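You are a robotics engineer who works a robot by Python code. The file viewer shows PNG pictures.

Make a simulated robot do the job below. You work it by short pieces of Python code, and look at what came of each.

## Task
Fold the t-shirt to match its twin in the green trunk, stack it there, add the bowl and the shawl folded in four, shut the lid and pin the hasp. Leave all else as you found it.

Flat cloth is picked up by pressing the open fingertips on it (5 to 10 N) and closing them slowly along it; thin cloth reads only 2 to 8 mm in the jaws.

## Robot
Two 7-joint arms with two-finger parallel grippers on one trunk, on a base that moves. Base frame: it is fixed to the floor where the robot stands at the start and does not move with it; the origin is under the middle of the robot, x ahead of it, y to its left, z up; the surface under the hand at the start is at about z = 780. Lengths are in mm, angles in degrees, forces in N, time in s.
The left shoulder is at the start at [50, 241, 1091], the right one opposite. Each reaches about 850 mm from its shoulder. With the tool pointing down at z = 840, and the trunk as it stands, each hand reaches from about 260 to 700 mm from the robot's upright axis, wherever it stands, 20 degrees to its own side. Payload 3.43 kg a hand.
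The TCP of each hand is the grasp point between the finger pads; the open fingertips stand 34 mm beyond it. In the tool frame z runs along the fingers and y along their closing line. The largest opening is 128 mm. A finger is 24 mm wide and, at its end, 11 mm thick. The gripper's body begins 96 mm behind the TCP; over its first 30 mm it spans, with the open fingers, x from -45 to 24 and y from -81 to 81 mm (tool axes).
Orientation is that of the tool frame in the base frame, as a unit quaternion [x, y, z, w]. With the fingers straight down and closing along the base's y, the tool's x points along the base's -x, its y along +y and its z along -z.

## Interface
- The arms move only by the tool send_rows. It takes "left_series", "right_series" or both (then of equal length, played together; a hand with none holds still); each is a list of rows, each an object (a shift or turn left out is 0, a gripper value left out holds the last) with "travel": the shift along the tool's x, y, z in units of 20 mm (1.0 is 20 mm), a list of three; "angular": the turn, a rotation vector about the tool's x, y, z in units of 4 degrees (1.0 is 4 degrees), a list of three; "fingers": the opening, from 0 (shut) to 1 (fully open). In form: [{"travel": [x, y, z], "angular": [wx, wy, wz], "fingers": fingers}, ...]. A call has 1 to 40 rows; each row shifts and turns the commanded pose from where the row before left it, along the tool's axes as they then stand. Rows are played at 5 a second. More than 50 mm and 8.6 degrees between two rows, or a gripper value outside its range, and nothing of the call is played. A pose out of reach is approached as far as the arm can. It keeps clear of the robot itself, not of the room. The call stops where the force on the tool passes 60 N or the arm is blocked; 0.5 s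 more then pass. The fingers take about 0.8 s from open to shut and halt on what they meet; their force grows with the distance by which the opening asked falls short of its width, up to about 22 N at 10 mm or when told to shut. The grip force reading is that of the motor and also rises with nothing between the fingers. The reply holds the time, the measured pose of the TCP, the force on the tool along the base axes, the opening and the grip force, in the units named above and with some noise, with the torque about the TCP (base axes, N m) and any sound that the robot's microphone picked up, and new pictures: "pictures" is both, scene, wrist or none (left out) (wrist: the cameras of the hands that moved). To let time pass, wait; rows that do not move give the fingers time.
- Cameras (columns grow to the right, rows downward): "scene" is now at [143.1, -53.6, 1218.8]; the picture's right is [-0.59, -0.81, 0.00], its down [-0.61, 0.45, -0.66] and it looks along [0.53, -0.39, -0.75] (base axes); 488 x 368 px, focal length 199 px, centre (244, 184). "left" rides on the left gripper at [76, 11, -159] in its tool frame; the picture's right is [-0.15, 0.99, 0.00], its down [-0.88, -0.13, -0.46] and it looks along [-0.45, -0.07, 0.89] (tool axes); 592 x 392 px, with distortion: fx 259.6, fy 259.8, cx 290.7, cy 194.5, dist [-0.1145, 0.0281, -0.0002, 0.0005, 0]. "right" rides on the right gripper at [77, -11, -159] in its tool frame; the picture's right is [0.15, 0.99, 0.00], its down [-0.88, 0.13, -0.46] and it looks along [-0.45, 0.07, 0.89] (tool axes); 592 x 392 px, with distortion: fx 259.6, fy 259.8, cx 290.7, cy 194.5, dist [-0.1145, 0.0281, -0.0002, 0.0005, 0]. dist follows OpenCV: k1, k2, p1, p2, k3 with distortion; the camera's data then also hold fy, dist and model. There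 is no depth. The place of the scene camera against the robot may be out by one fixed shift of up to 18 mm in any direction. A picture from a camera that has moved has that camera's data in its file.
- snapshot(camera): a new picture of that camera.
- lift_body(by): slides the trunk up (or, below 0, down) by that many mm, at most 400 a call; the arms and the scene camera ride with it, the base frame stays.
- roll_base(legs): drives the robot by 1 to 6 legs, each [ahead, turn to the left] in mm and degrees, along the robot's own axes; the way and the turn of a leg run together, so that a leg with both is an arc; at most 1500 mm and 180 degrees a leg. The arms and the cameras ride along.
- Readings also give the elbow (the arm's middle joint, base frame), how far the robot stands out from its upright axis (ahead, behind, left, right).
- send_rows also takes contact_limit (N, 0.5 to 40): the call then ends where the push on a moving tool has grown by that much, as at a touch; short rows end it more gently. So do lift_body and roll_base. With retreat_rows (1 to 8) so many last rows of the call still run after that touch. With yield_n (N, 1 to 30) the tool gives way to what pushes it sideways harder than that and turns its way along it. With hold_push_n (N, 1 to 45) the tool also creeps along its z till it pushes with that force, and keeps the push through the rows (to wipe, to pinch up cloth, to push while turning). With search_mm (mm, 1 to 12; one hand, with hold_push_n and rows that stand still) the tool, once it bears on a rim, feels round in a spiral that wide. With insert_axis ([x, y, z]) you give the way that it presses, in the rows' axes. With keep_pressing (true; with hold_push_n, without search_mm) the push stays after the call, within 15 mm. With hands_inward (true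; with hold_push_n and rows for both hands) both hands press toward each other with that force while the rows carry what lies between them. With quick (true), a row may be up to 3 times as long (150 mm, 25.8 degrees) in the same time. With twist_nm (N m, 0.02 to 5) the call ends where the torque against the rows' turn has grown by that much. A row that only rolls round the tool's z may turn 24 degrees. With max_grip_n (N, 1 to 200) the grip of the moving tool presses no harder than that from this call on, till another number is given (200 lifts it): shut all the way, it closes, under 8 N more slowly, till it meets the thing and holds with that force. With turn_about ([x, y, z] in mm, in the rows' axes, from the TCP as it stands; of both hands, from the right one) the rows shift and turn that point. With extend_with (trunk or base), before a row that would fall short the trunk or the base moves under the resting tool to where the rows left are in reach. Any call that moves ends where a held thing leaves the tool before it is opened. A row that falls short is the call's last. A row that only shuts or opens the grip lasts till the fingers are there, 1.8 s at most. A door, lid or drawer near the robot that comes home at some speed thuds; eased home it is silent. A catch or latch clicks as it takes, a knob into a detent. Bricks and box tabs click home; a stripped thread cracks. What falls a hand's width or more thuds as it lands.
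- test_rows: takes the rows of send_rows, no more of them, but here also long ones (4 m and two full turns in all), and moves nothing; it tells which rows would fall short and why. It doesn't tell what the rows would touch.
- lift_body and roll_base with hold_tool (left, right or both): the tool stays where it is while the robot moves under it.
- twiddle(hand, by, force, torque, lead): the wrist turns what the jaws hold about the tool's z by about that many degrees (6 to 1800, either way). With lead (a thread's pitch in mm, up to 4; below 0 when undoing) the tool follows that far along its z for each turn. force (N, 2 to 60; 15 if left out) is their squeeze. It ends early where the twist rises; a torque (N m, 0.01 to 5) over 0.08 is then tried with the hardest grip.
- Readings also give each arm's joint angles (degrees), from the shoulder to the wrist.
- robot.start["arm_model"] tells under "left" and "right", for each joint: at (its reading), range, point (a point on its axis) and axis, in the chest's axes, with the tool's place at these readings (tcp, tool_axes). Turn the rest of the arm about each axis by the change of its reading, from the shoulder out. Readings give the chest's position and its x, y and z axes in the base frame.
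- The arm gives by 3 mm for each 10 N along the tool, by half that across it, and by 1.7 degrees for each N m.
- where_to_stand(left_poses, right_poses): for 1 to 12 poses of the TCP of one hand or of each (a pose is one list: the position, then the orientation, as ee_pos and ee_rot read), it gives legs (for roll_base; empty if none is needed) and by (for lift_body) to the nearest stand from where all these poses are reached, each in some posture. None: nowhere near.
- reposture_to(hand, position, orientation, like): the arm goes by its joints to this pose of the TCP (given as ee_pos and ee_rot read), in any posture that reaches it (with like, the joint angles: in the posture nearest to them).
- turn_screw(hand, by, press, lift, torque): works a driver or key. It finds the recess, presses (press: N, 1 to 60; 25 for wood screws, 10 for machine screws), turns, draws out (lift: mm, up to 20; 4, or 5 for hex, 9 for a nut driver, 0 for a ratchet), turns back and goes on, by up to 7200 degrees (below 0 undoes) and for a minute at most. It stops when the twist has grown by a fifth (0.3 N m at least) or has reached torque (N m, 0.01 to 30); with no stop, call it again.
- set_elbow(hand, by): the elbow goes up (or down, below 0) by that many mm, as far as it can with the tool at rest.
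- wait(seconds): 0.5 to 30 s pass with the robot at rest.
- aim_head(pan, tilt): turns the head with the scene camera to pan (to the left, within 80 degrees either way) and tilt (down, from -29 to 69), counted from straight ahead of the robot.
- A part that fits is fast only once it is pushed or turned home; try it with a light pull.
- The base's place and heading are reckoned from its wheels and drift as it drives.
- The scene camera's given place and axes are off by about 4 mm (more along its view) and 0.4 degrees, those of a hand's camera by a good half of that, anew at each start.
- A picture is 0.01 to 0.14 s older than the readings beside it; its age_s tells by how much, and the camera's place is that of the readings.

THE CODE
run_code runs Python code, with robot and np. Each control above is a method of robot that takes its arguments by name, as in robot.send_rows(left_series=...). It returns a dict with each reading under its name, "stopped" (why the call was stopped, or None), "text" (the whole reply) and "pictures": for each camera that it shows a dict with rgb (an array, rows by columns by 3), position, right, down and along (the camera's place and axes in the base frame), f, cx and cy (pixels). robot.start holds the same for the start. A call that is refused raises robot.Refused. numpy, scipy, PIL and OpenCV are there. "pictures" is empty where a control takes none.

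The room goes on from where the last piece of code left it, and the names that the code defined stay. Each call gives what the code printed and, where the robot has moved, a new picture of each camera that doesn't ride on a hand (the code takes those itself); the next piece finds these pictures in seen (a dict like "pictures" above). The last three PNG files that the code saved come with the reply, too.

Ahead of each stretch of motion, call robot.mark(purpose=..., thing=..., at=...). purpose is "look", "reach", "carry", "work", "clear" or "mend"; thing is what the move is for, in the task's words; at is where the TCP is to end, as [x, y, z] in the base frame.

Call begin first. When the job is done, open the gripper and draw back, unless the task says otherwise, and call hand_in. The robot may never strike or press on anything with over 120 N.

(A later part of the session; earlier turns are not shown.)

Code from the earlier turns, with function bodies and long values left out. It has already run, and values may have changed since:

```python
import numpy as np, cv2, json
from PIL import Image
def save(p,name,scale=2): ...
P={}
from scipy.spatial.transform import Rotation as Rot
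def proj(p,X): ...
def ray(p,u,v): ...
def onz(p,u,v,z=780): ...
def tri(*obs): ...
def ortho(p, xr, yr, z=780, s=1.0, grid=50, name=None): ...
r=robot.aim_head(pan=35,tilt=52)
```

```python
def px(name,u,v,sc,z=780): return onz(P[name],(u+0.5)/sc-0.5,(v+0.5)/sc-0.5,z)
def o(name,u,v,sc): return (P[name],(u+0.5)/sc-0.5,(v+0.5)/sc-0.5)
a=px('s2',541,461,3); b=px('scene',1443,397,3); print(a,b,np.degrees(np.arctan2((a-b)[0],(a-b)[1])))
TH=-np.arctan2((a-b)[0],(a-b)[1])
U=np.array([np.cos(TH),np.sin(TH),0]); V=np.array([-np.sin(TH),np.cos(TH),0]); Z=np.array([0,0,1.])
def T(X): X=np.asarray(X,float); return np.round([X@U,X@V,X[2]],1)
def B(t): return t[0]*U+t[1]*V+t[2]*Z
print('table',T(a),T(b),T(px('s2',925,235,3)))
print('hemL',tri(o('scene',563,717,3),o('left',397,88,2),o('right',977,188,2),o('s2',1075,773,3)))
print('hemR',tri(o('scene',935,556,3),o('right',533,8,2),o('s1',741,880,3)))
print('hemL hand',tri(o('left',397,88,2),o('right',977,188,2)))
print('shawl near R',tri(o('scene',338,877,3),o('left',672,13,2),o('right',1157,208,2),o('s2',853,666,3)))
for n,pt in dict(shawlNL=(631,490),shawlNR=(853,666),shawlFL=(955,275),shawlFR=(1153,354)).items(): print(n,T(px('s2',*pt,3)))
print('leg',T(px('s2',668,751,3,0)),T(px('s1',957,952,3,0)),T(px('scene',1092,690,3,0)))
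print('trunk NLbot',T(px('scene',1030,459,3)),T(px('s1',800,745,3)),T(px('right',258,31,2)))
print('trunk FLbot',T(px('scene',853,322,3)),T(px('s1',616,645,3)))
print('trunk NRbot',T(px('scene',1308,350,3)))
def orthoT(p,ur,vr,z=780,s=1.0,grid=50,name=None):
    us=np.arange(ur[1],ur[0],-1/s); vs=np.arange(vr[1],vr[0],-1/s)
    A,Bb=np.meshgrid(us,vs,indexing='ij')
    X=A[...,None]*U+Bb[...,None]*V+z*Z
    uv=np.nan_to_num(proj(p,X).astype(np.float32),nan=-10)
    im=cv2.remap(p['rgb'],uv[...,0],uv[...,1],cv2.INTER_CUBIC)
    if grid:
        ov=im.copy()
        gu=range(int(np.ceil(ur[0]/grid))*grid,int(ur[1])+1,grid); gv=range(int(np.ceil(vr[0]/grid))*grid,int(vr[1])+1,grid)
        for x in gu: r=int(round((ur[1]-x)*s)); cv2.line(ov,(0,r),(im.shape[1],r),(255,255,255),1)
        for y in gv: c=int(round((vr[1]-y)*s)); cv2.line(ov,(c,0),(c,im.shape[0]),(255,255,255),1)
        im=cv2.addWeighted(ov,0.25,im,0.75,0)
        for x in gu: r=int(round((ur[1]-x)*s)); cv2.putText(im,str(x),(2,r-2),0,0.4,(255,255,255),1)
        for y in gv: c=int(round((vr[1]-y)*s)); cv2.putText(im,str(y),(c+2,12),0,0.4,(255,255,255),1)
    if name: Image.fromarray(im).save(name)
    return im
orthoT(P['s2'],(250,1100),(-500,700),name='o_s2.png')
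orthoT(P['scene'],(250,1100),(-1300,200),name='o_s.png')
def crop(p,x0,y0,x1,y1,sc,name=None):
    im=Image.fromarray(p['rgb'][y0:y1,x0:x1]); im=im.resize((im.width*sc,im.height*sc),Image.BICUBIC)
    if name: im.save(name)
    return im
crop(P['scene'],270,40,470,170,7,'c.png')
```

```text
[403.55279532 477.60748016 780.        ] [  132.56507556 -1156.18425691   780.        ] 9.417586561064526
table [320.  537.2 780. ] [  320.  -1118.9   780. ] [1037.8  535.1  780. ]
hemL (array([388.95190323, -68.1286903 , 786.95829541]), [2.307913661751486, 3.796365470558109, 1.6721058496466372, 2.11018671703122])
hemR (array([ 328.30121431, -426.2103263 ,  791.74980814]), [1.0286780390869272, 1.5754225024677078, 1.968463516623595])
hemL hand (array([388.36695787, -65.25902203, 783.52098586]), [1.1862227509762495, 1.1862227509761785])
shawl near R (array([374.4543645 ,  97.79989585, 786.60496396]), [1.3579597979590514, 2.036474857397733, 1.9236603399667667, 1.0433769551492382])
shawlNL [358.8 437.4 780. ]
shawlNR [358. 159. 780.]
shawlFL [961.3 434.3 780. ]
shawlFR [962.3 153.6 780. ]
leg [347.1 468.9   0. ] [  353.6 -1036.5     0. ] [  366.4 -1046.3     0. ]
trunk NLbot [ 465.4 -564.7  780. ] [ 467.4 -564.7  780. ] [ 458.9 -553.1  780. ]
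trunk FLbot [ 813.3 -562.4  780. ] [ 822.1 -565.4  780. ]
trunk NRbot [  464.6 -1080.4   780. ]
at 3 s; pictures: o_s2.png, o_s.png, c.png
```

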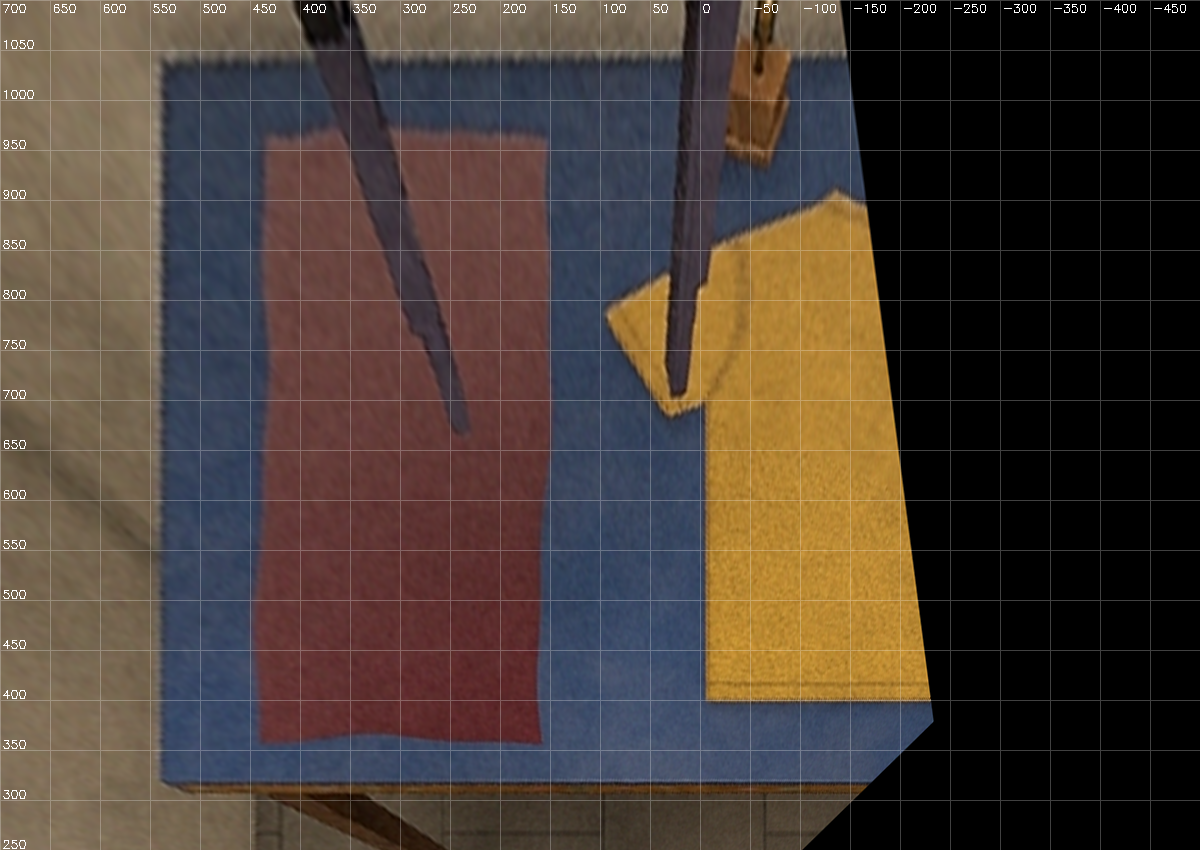

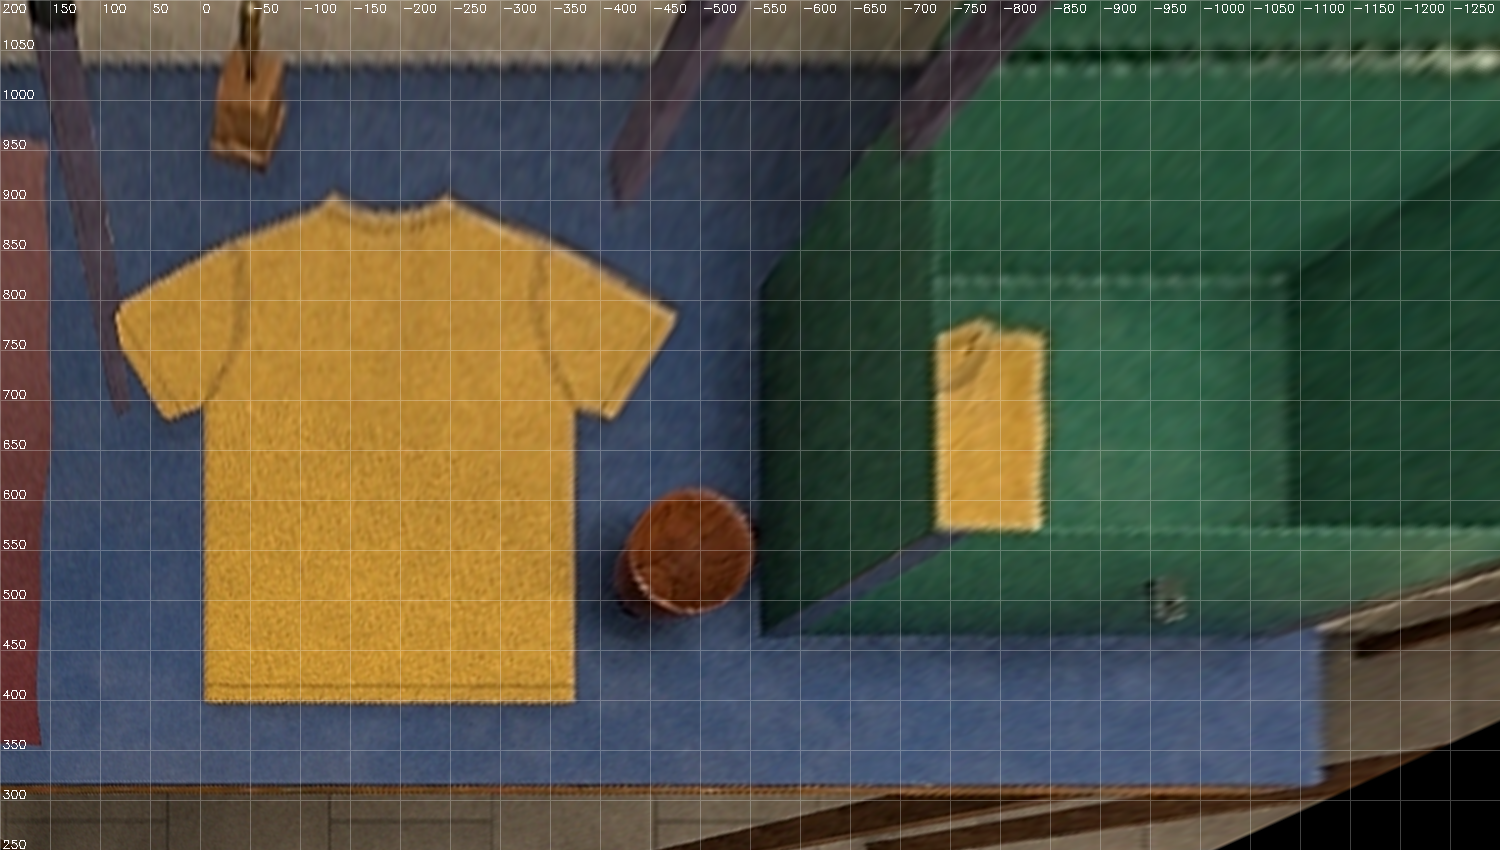

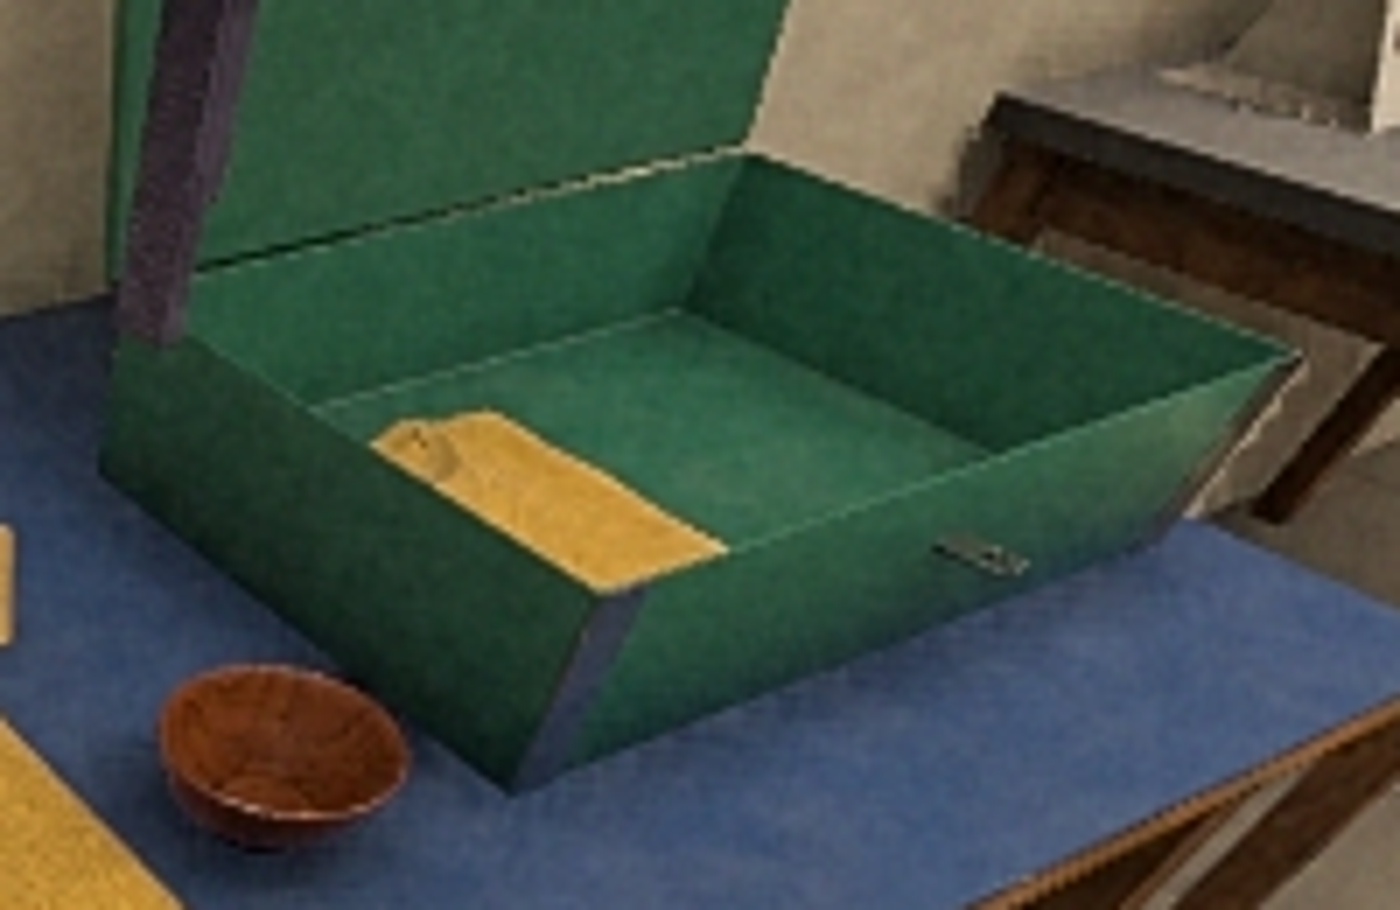

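```python
from scipy.spatial.transform import Slerp
last=r
def pose(h,rd=None):
    rd=rd or last
    return np.array(rd[h+'_ee_pos'],float), Rot.from_quat(rd[h+'_ee_rot'])
def Rt(yaw=0,pitch=0,roll=0):
    # table-frame orientation. yaw about Z; pitch>0: fingers point toward tool's -x (ahead at yaw 0); roll>0: fingers point toward +V (world, applied last)
    R0=Rot.from_matrix(np.stack([-U,V,-Z],1))
    return Rot.from_rotvec(np.radians(roll)*U)*Rot.from_rotvec(np.radians(yaw)*Z)*Rot.from_rotvec(-np.radians(pitch)*V)*R0
def rows_from(p0,R0,poses):
    rows=[]
    for q in poses:
        p,R=q[0],q[1]
        row={'travel':(R0.inv().apply(p-p0)/20).tolist(),'angular':(np.degrees((R0.inv()*R).as_rotvec())/4).tolist()}
        if len(q)>2 and q[2] is not None: row['fingers']=float(np.clip(q[2]/128,0,1))
        rows.append(row); p0,R0=p,R
    return rows
def test(h,poses):
    p0,R0=pose(h)
    try: return robot.test_rows(**{h+'_series':rows_from(p0,R0,poses)})
    except robot.Refused as e: return {'text':'REFUSED '+str(e)}
R0=Rot.from_quat([0,1,0,0])
t=test('left',[(np.array([300,27,800.]),R0)]); print(t)
t=test('left',[(np.array([300,27,800.]),R0)]+[(np.array([x,27,800.]),R0) for x in range(280,60,-20)]); print(t['text'])
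for z in (0,100): print(px('right',985,25,2,z))
print('twin collarR',tri(o('right',21,322,2),(P['scene'],270+420/7-.5,40+420/7-.5)))
orthoT(P['right'],(400,850),(-900,-450),z=800,s=2,name='o.png')
orthoT(P['s1'],(400,850),(-900,-450),z=800,s=2,name='o2.png');
```

```text
{'stopped': None, 'text': 'every row is in reach', 'every row is in reach': '', 'pictures': {}}
left hand would fall short: row 5, 6, 7, 8, 9, 10, 11, 12 (row 5: the arm would meet the robot's body; short by 11.0 mm and 0.0 degrees; no clear posture reaches the last pose from here; it does with the base -200.0 mm ahead and 0.0 to the left; with extend_with the robot looks for a place from which the rows are in reach)
[ 53.68786054 408.90825794   0.        ]
[ 82.74970374 342.80629789 100.        ]
twin collarR (array([ 602.30167803, -847.18009605,  810.34824872]), [0.3894795062142236, 0.38947950621425503])
at 3 s; pictures: scene, o.png, o2.png
```

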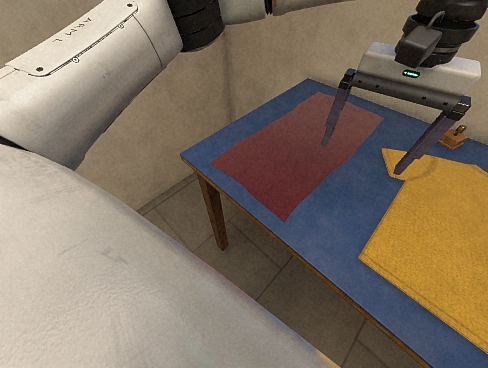

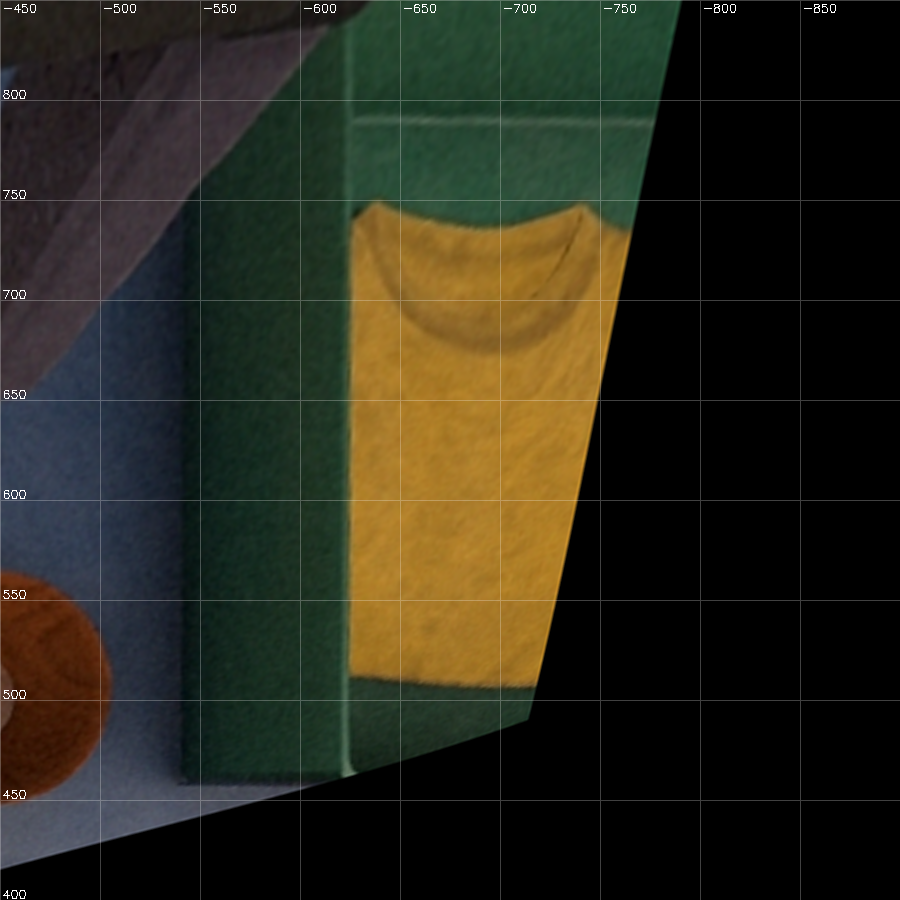

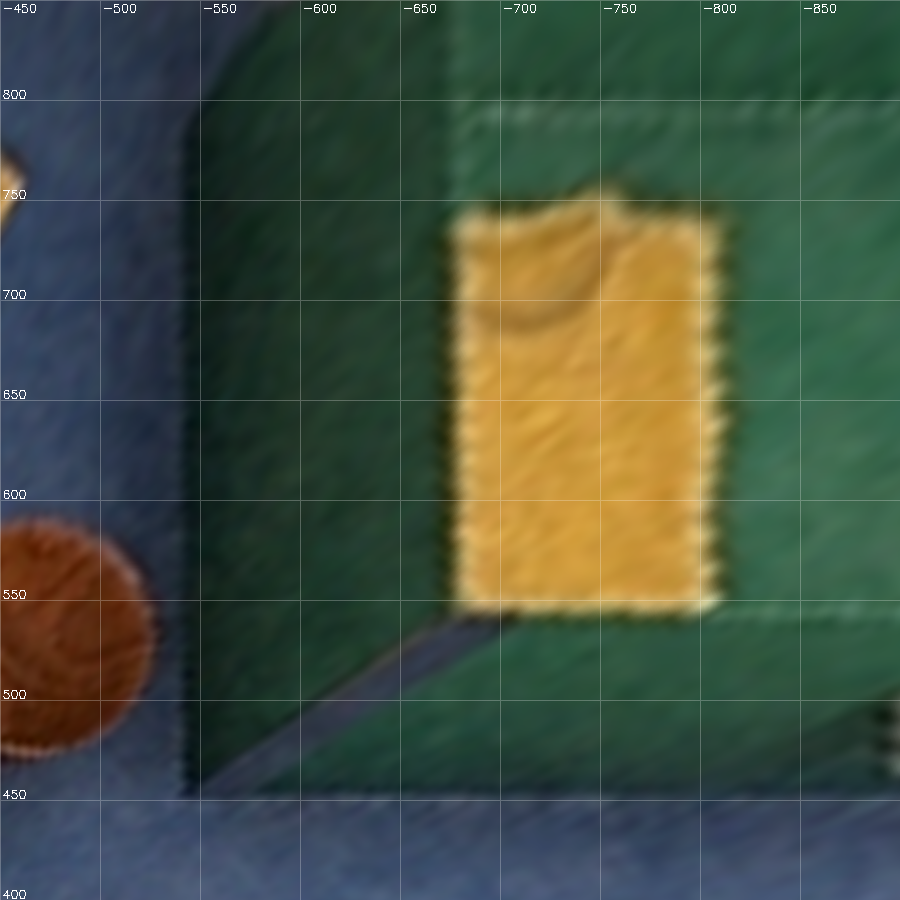

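```python
import re
for z in (740,780,850,930):
  for y in (0,100):
    Rb=Rot.from_rotvec([0,np.radians(55),0])*R0
    ps=[(np.array([330,y,z+0.]),Rb,0)]+[(np.array([x,y,z+0.]),Rb,0) for x in range(260,-20,-10)]
    t=test('left',ps)['text']
    m=re.search(r'\(row (\d+): ([^;]*); short by ([\d.]+)',t)
    print(z,y,Rb.apply([0,0,1]).round(2),(ps[int(m[1])-1][0][0],m[2],m[3]) if m else t)
print(robot.where_to_stand(left_poses=[list(B([790,60,815]))+list(Rt().as_quat())],right_poses=[list(B([790,-430,815]))+list(Rt().as_quat())])['text'])
print(robot.where_to_stand(left_poses=[list(B([1000,-50,850]))+list(Rt().as_quat())])['text'])
```

```text
740 0 [-0.82  0.   -0.57] (np.float64(130.0), "the arm would meet the robot's body", '11.0')
740 100 [-0.82  0.   -0.57] (np.float64(130.0), "the arm would meet the robot's body", '11.0')
780 0 [-0.82  0.   -0.57] (np.float64(130.0), "the arm would meet the robot's body", '11.0')
780 100 [-0.82  0.   -0.57] (np.float64(130.0), "the arm would meet the robot's body", '11.0')
850 0 [-0.82  0.   -0.57] (np.float64(160.0), "the arm would meet the robot's body", '11.0')
850 100 [-0.82  0.   -0.57] (np.float64(160.0), "the arm would meet the robot's body", '11.0')
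930 0 [-0.82  0.   -0.57] (np.float64(160.0), "the arm would meet the robot's body", '12.0')
930 100 [-0.82  0.   -0.57] (np.float64(160.0), "the arm would meet the robot's body", '12.0')
legs: None
by: None
legs: None
by: None
at 3 s; pictures: scene
```

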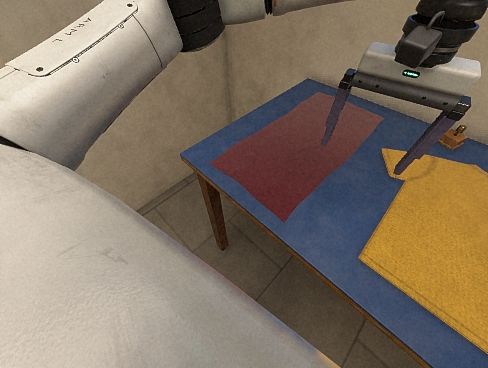

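```python
def legs_end(legs,st=None):
    x,y,h=st if st is not None else last['robot x, y, heading']
    h=np.radians(h)
    for a,t in legs:
        t=np.radians(t)
        if abs(t)<1e-6: x+=a*np.cos(h); y+=a*np.sin(h)
        else:
            x+=a/t*(np.sin(h+t)-np.sin(h)); y+=-a/t*(np.cos(h+t)-np.cos(h))
        h+=t
    return T([x,y,0])[:2], round(np.degrees(h-TH),1)
def PP(t,R): return list(map(float,B(t)))+list(map(float,R.as_quat()))
for u in (660,700,730,760,790):
    w=robot.where_to_stand(left_poses=[PP([u,60,815],Rt())],right_poses=[PP([u,-430,815],Rt())])
    print(u,w['legs'],w['by'],legs_end(w['legs']) if w['legs'] is not None else None)
for u,pi in ((800,0),(830,0),(860,0),(900,30),(965,30),(965,45),(965,60)):
    w=robot.where_to_stand(left_poses=[PP([u,-50,830],Rt(pitch=pi))])
    print(u,pi,w['legs'],w['by'],legs_end(w['legs']) if w['legs'] is not None else None)
```

```text
660 [[0.0, -45.0], [212.1, 0.0], [0.0, 30.0]] 0.0 (array([ 173.5, -123.1]), np.float64(-5.4))
700 [[0.0, -45.0], [212.1, 0.0], [0.0, 30.0]] 0.0 (array([ 173.5, -123.1]), np.float64(-5.4))
730 [[0.0, -45.0], [212.1, 0.0], [0.0, 30.0]] 0.0 (array([ 173.5, -123.1]), np.float64(-5.4))
760 [[0.0, -45.0], [212.1, 0.0], [0.0, 30.0]] 0.0 (array([ 173.5, -123.1]), np.float64(-5.4))
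790 None None None
800 0 [[0.0, -63.4], [167.7, 0.0], [0.0, 3.4]] 0.0 (array([  99.6, -135.6]), np.float64(-50.4))
830 0 [[0.0, -45.0], [106.1, 0.0], [0.0, -45.0]] 0.0 (array([ 87.1, -61.7]), np.float64(-80.4))
860 0 [[0.0, 26.6], [167.7, 0.0], [0.0, -116.6]] -100.0 (array([135.9,  98.8]), np.float64(-80.4))
900 30 [[0.0, -45.0], [106.1, 0.0], [0.0, -15.0]] 0.0 (array([ 87.1, -61.7]), np.float64(-50.4))
965 30 [[0.0, 26.6], [167.7, 0.0], [0.0, -116.6]] -100.0 (array([135.9,  98.8]), np.float64(-80.4))
965 45 [[0.0, -63.4], [167.7, 0.0], [0.0, 3.4]] 0.0 (array([  99.6, -135.6]), np.float64(-50.4))
965 60 [[0.0, -45.0], [106.1, 0.0], [0.0, -15.0]] 0.0 (array([ 87.1, -61.7]), np.float64(-50.4))
at 3 s; pictures: scene
```

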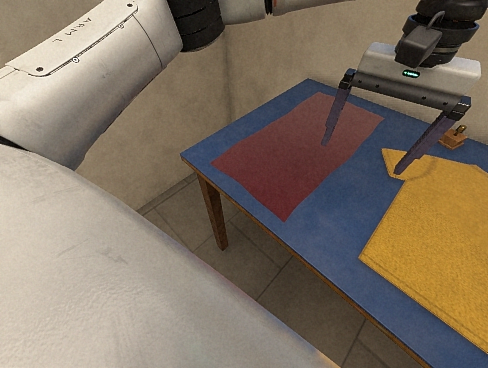

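```python
def virt(p,R,stand):
    x,y,h=last['robot x, y, heading']
    Rc=Rot.from_euler('z',h,degrees=True); pc=np.array([x,y,0])
    Rs=Rot.from_euler('z',TH+np.radians(stand[2])); ps=B([stand[0],stand[1],0])
    return pc+(Rc*Rs.inv()).apply(p-ps), Rc*Rs.inv()*R
def tip(t,R): return B(t)-34*R.apply([0,0,1])
def test2(L=None,Rr=None,stand=None):
    kw={}
    for h,ps in (('left',L),('right',Rr)):
        if ps is None: continue
        if stand is not None: ps=[(*virt(q[0],q[1],stand),*q[2:]) for q in ps]
        kw[h+'_series']=rows_from(*pose(h),ps)
    try: return robot.test_rows(**kw)['text']
    except robot.Refused as e: return 'REFUSED '+str(e)
def W(t,yaw=0,pitch=0,roll=0,g=None):
    R=Rt(yaw,pitch,roll); return (tip(t,R),R,g)
st=(166,-190,0)
for pn in (0,-10,-20):
  for pf in (15,25):
    L=[W([740,45,860],0,pf),W([740,45,783],0,pf),W([740,-80,900],0,pf,10),W([740,-205,800],0,pf,25)]
    Rr=[W([420,-20,860],0,pn),W([420,-20,783],0,pn),W([420,-80,835],0,pn,10),W([420,-140,800],0,pn,25)]
    print('leftfold',pn,pf,test2(L,Rr,st))
```

```text
leftfold 0 15 left hand would fall short: row 4 (row 4: the arm would meet the robot's body; short by 5.0 mm and 0.0 degrees; the last pose is in reach with the trunk moved by -50.0 mm; with extend_with the robot looks for a place from which the rows are in reach)
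right hand would fall short: row 1, 2 (row 1: the arm would meet the robot's body; short by 12.0 mm and 0.0 degrees; another posture of the arm reaches the last pose; with extend_with the robot looks for a place from which the rows are in reach)
leftfold 0 25 right hand would fall short: row 1, 2 (row 1: the arm would meet the robot's body; short by 12.0 mm and 0.0 degrees; another posture of the arm reaches the last pose; with extend_with the robot looks for a place from which the rows are in reach)
leftfold -10 15 left hand would fall short: row 4 (row 4: the arm would meet the robot's body; short by 5.0 mm and 0.0 degrees; the last pose is in reach with the trunk moved by -50.0 mm; with extend_with the robot looks for a place from which the rows are in reach)
leftfold -10 25 every row is in reach
leftfold -20 15 left hand would fall short: row 4 (row 4: the arm would meet the robot's body; short by 5.0 mm and 0.0 degrees; the last pose is in reach with the trunk moved by -50.0 mm; with extend_with the robot looks for a place from which the rows are in reach)
leftfold -20 25 every row is in reach
at 3 s; pictures: scene
```

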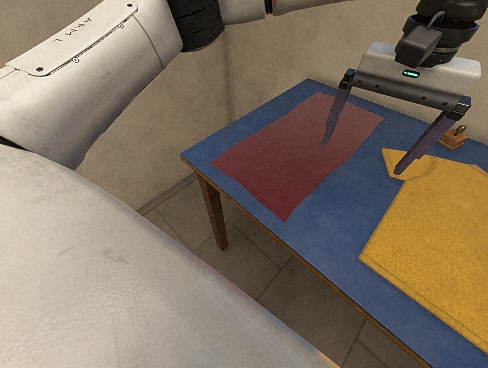

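```python
h0=last['robot x, y, heading'][2]-np.degrees(TH)
legs=[[0,-60-h0],[158,0],[100*np.pi/3,60]]
print(legs_end(legs))
robot.mark(purpose="reach",thing="t-shirt",at=B([672,-160,966]).tolist())
last=robot.aim_head(pan=-25,tilt=45)
last=robot.roll_base(legs=legs)
print(last['text'])
def snap(tag,cams=('scene','left','right'),sv=True):
    for c in cams:
        p=robot.snapshot(camera=c)['pictures'][c]; P[tag+c[0]]=p
        if sv: save(p,f'{tag}{c[0]}.png',3 if c=='scene' else 2)
snap('a')
def stand():
    x,y,h=last['robot x, y, heading']; return T([x,y,0])[:2],round(h-np.degrees(TH),1)
print(stand())
```

```text
(array([ 166.2, -187.1]), np.float64(-0.0))
clock: 12.1
left_ee_pos: [640.2, -269.2, 966.0]
left_ee_rot: [0.085, 0.996, 0.0, 0.0]
left_force: [1.5, -0.9, -1.2]
left_ft_torque: [0.25, 0.5, -0.14]
left_width: 128.0
left_grasp_force: 0.0
left_joint angles: [103.1, 10.8, -89.3, 71.8, 101.4, -97.0, 61.9]
left_elbow: [529.0, 7.0, 1161.0]
right_ee_pos: [543.4, -656.2, 1037.9]
right_ee_rot: [0.086, 0.996, 0.0, 0.001]
right_force: [2.0, 0.8, 1.0]
right_ft_torque: [-0.12, 0.57, 0.0]
right_width: 128.0
right_grasp_force: 0.1
right_joint angles: [127.9, 54.6, -112.2, 82.9, -70.1, 101.9, -153.8]
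right_elbow: [258.0, -720.0, 1205.0]
trunk travel left (down, up): [-262.0, 139.0]
robot x, y, heading: [136.1, -206.8, -9.9]
stands out: [550.0, 280.0, 340.0, 550.0]
chest position: [135.4, -208.4, 1091.1]
chest axes: [[0.9851, -0.1718, 0.0005], [0.1718, 0.9851, 0.0003], [-0.0005, -0.0002, 1.0]]
head pan, tilt: [-25.0, 45.1]
(array([ 168.1, -181.7]), np.float64(-0.5))
at 12 s; pictures: scene, as.png, al.png, ar.png
```

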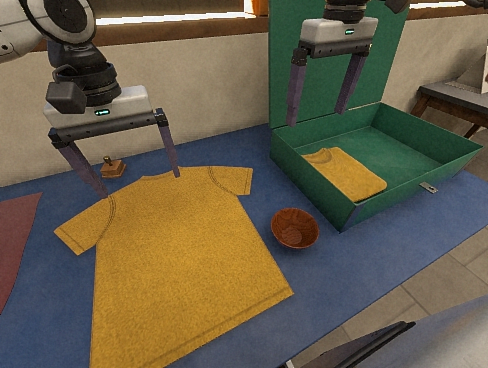

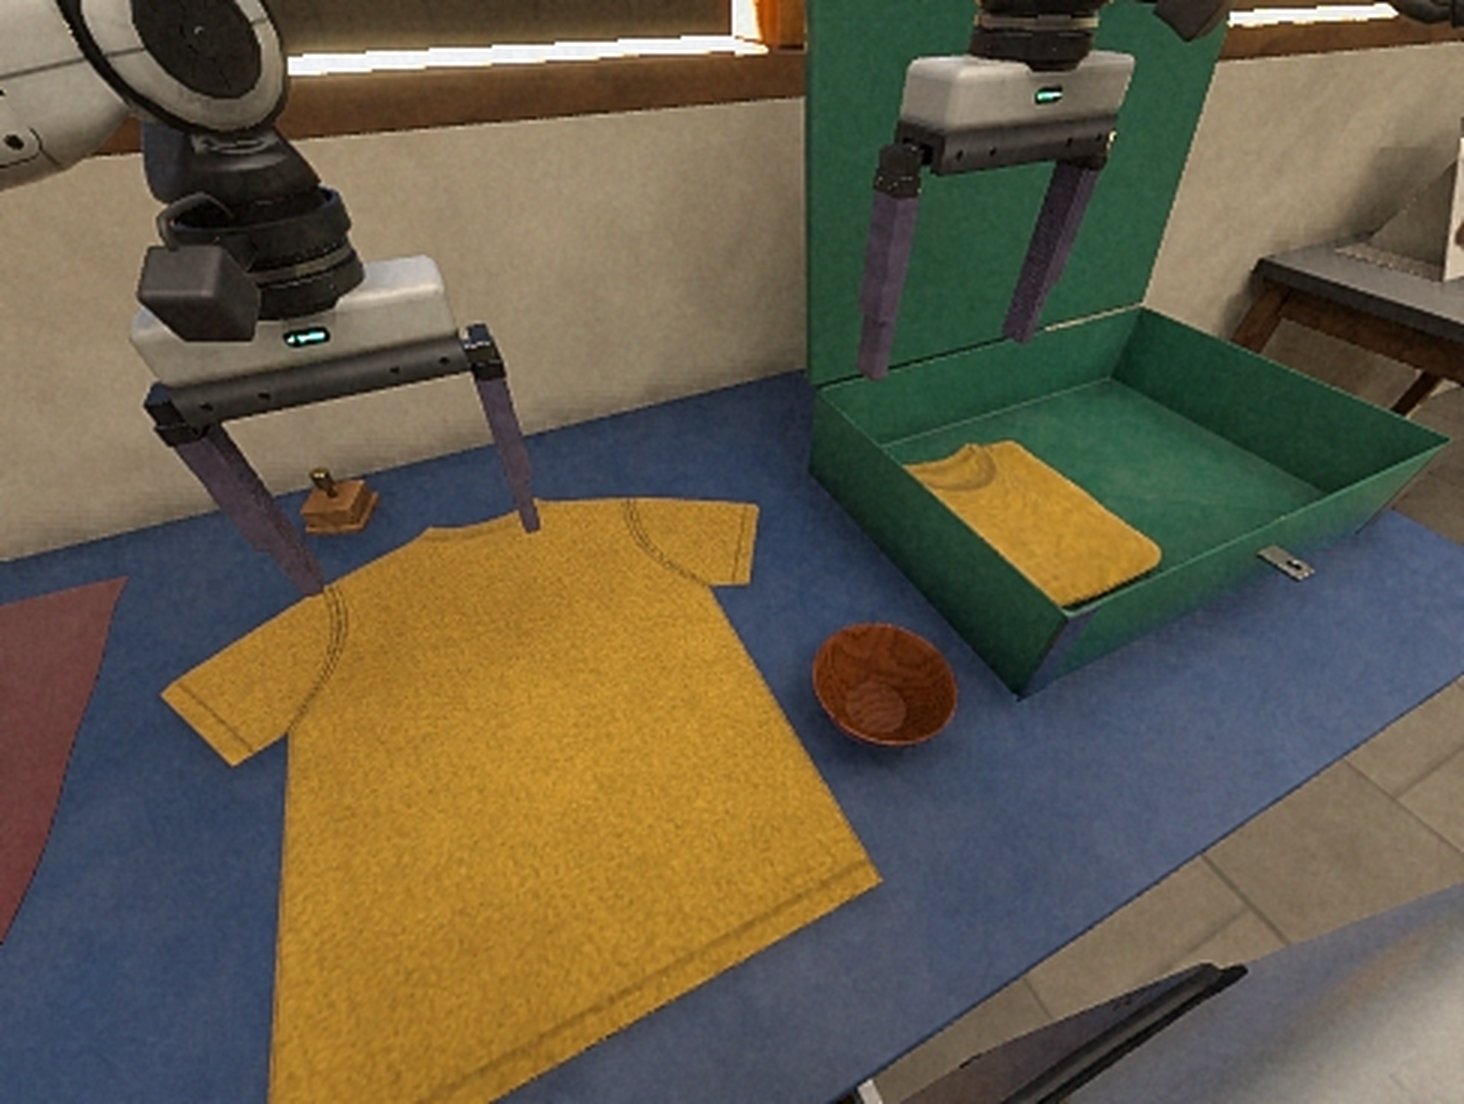

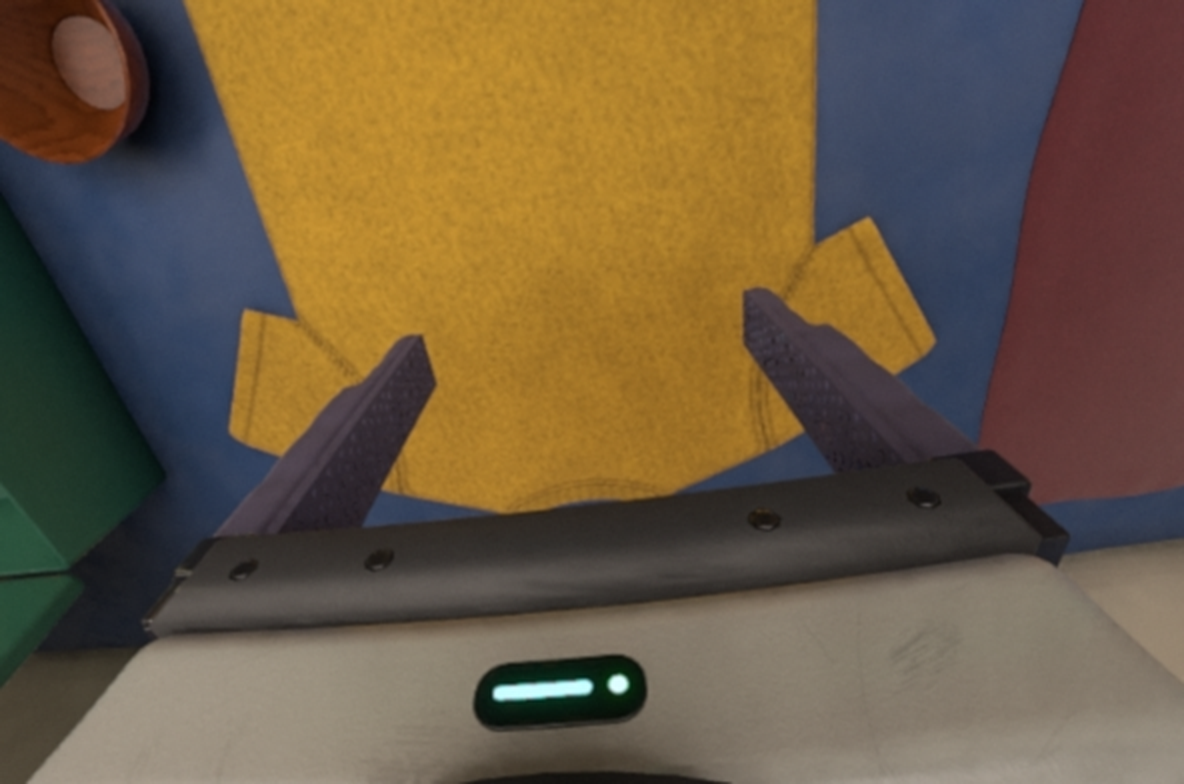

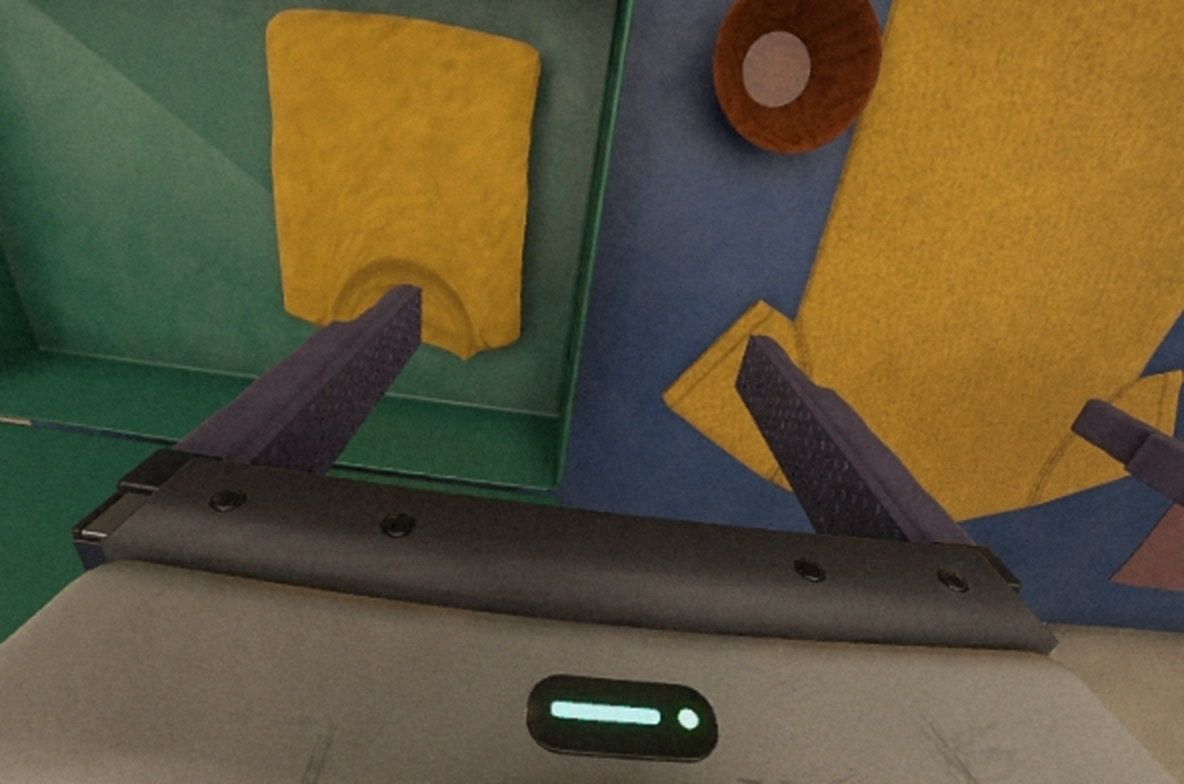

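```python
def tt(*obs):
    X,e=tri(*obs); return T(X),np.round(e,1)
print('R sleeve tip',tt(o('al',229,435,2),o('ar',662,399,2)),T(px('as',758,505,3,783)))
print('R sleeve low',tt(o('al',244,310,2),o('ar',762,299,2)),T(px('as',750,583,3,783)))
print('L sleeve low',tt(o('al',870,217,2),o('ar',1181,371,2)),T(px('as',234,767,3,783)))
print('shawl FR',T(px('ar',1111,581,2)),T(px('as',126,576,3)))
print('twin collar R/L',tt(o('ar',468,360,2),o('right',141,364,2)))
print('twin collar R',tt(o('ar',286,311,2),o('as',1014,441,3)))
print('trunk FL bot',T(px('al',165,477,2)),T(px('as',808,470,3)))
print('trunk FL top',tt(o('al',66,569,2),o('ar',558,487,2),o('as',819,392,3)))
orthoT(P['ar'],(430,900),(-1120,-350),z=805,s=2,name='o.png')
orthoT(P['al'],(430,950),(-560,200),z=783,s=2,name='o2.png');
orthoT(P['as'],(300,1050),(-560,200),z=783,s=1.5,name='o3.png');
```

```text
R sleeve tip (array([ 771.6, -467.1,  784.5]), array([3.5, 3.5])) [ 778.8 -473.1  783. ]
R sleeve low (array([ 670.8, -403.2,  785.7]), array([0.4, 0.4])) [ 676.1 -411.4  783. ]
L sleeve low (array([672.2,  24.7, 796.9]), array([0.1, 0.1])) [676.6  33.  783. ]
shawl FR [959.7 171.2 780. ] [959.4 154.4 780. ]
twin collar R/L (array([ 754. , -640.8,  795.2]), array([1.5, 1.5]))
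twin collar R (array([ 723. , -787.8,  811.8]), array([1.4, 1.4]))
trunk FL bot [ 802.2 -554.   780. ] [ 814.1 -559.9  780. ]
trunk FL top (array([ 804.6, -554.6,  889.9]), array([2.6, 0.8, 2.9]))
at 12 s; pictures: o.png, o2.png, o3.png
```

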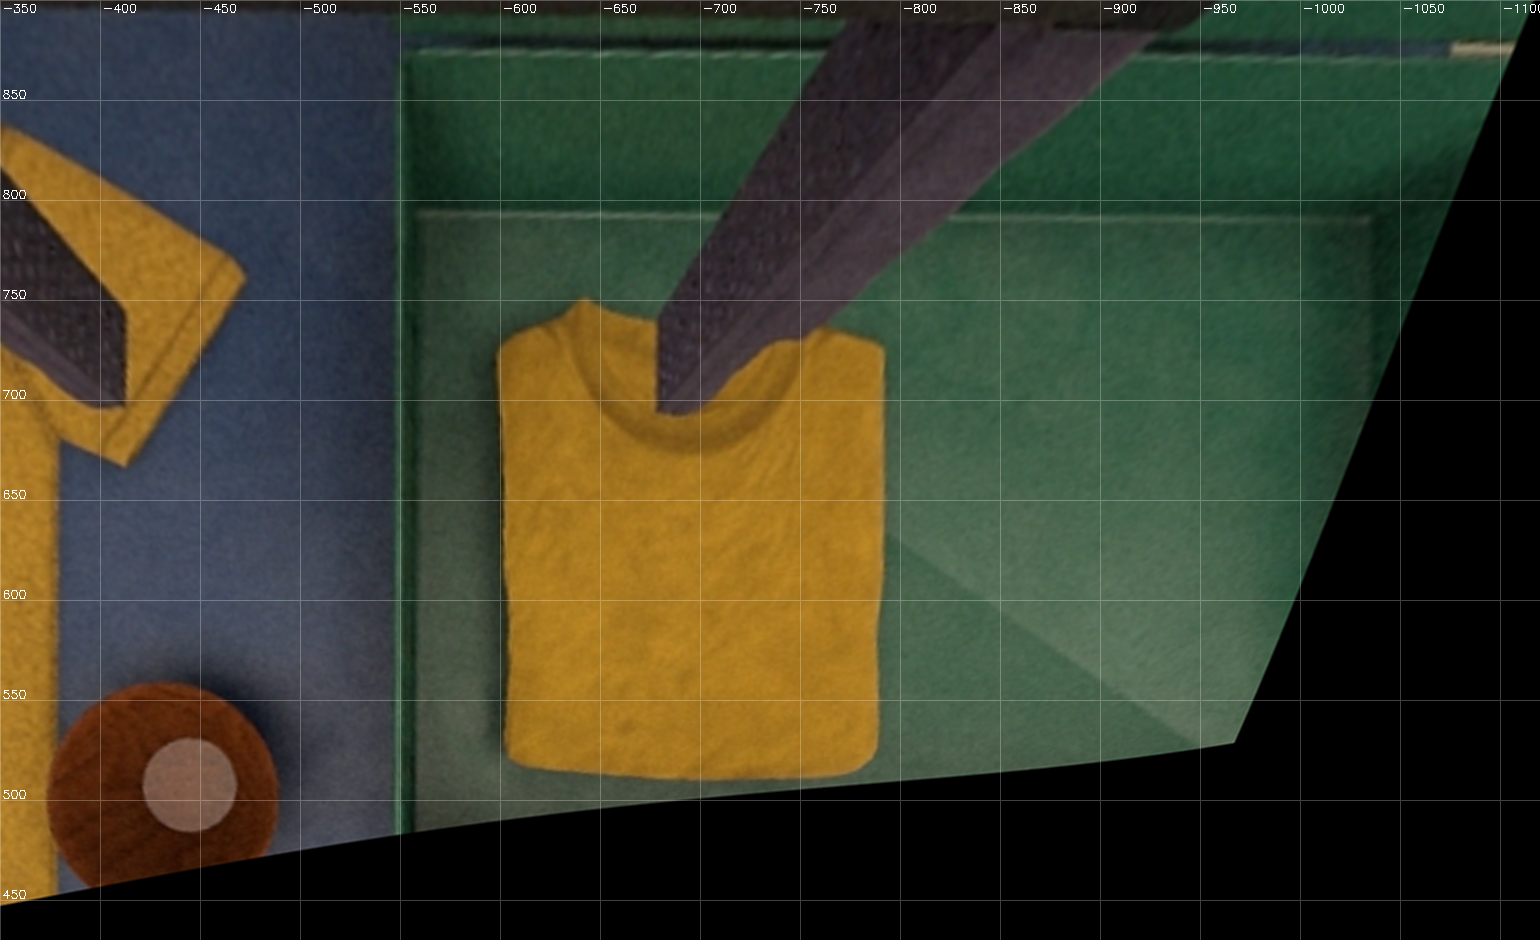

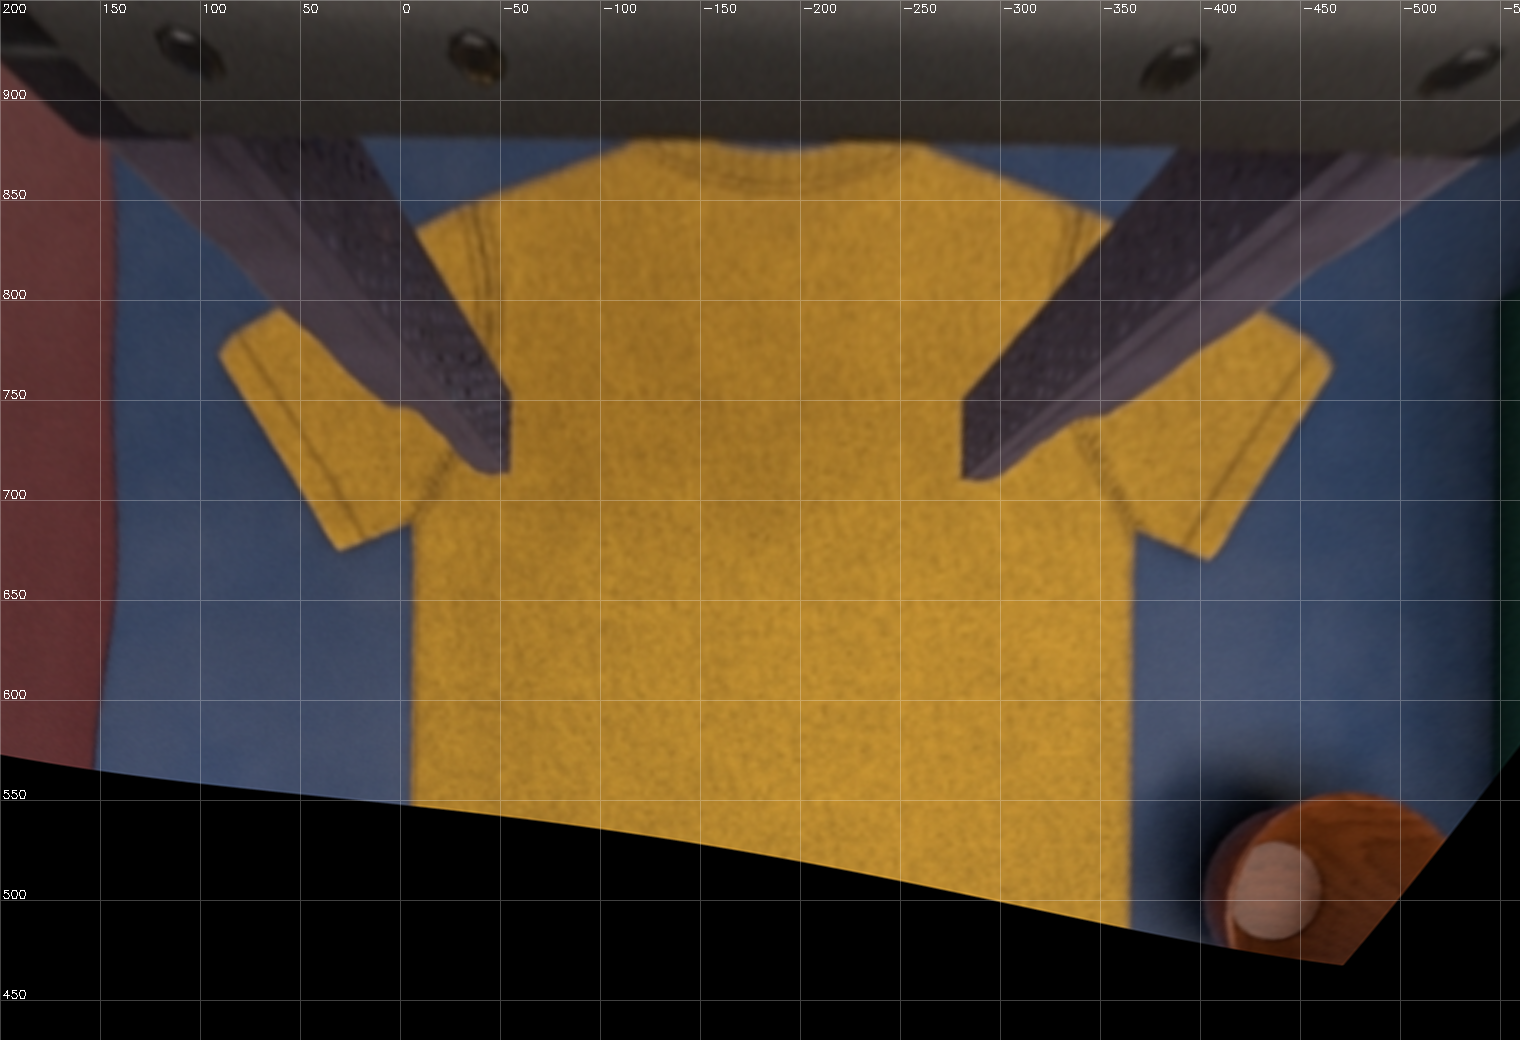

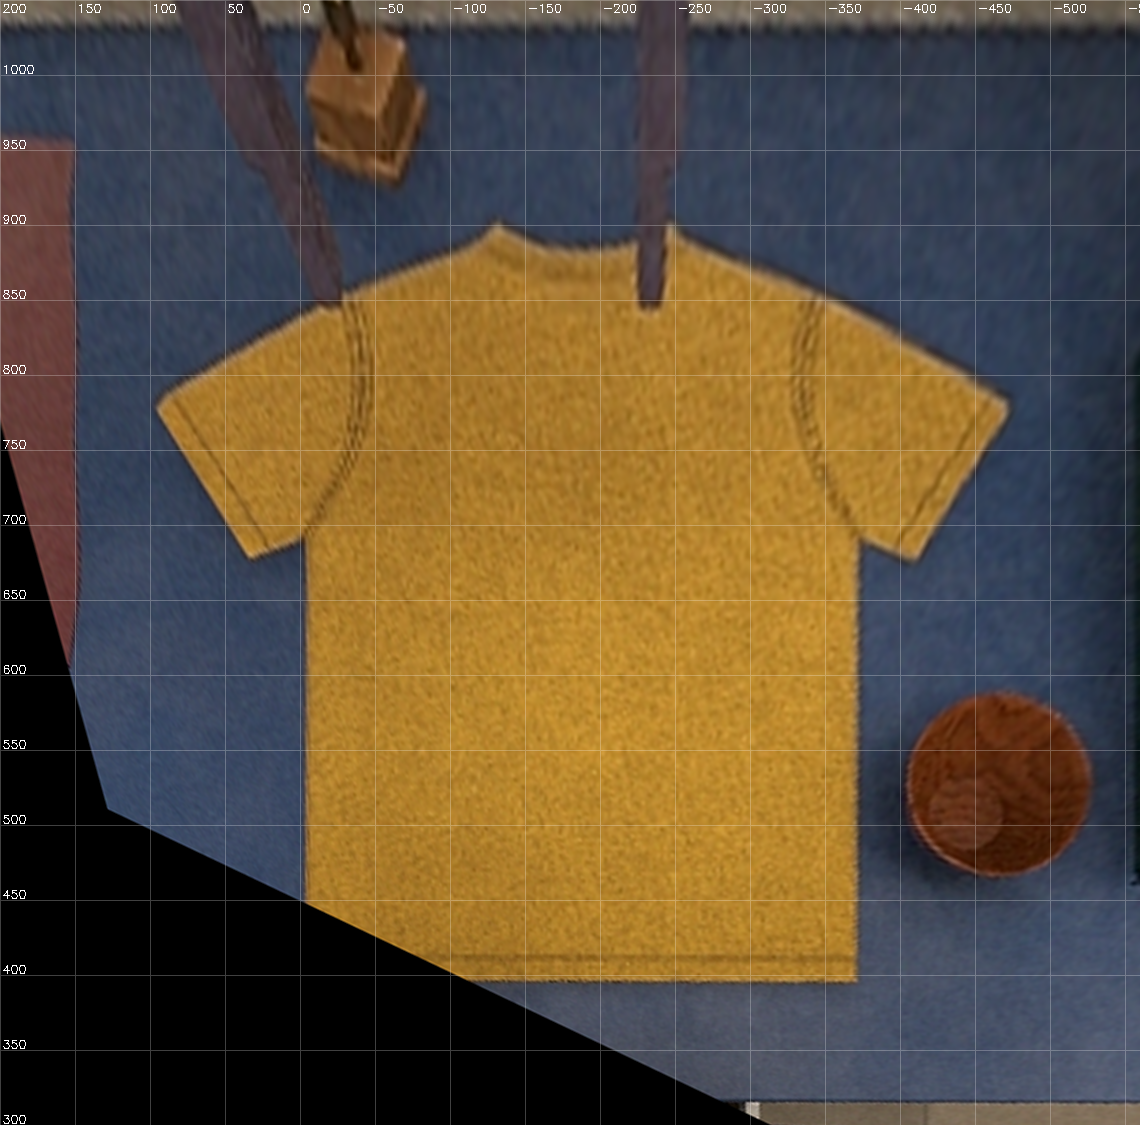

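```python
def mir(w):  # mirror a spec about shirt centre
    (u,v,z),yaw,pi,ro=w; return ((u,-374-v,z),-yaw,pi,-ro)
def S(ws): return [W(list(w[0]),*w[1:]) for w in ws]
for ro in (30,45):
  # option 1: right far, left near
  far=[((740,0,900),30,30,0),((733,48,783),30,35,0),((740,-92,890),0,20,ro/2),((740,-215,795),-25,0,ro)]
  near=[((415,-20,880),0,-5,0),((415,-20,783),0,-5,0),((415,-92,830),0,-5,ro/2),((415,-145,795),0,-5,ro)]
  print('opt1',ro,test2(S(near),S(far)))
  far=[((740,40,900),30,10,0),((733,48,783),30,10,0),((740,-92,890),0,20,ro/2),((740,-215,795),-25,25,ro)]
  near=[((415,-20,880),0,-10,0),((415,-20,783),0,-10,0),((415,-92,830),0,-5,ro/2),((415,-145,795),0,5,ro)]
  print('opt2',ro,test2(S(far),S(near)))
```

```text
opt1 30 right hand would fall short: row 2 (row 2: the arm would meet the robot's body; short by 11.0 mm and 0.0 degrees; another posture of the arm reaches the last pose; with extend_with the robot looks for a place from which the rows are in reach)
opt2 30 right hand would fall short: row 4 (row 4: the arm would meet the robot's body; short by 6.0 mm and 1.0 degrees; the last pose is in reach with the trunk moved by -250.0 mm; with extend_with the robot looks for a place from which the rows are in reach)
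opt1 45 right hand would fall short: row 2 (row 2: the arm would meet the robot's body; short by 11.0 mm and 0.0 degrees; another posture of the arm reaches the last pose; with extend_with the robot looks for a place from which the rows are in reach)
opt2 45 left hand would fall short: row 4 (row 4: the arm would meet the robot's body; short by 37.0 mm and 8.0 degrees; no clear posture reaches the last pose from here; it does with the tool turned by [-8.0, -8.0, -10.0] degrees about the base axes; with extend_with the robot looks for a place from which the rows are in reach)
right hand would fall short: row 4 (row 4: the arm would meet the robot's body; short by 18.0 mm and 6.0 degrees; the last pose is in reach with the trunk moved by 100.0 mm; with extend_with the robot looks for a place from which the rows are in reach)
at 12 s; pictures: scene
```

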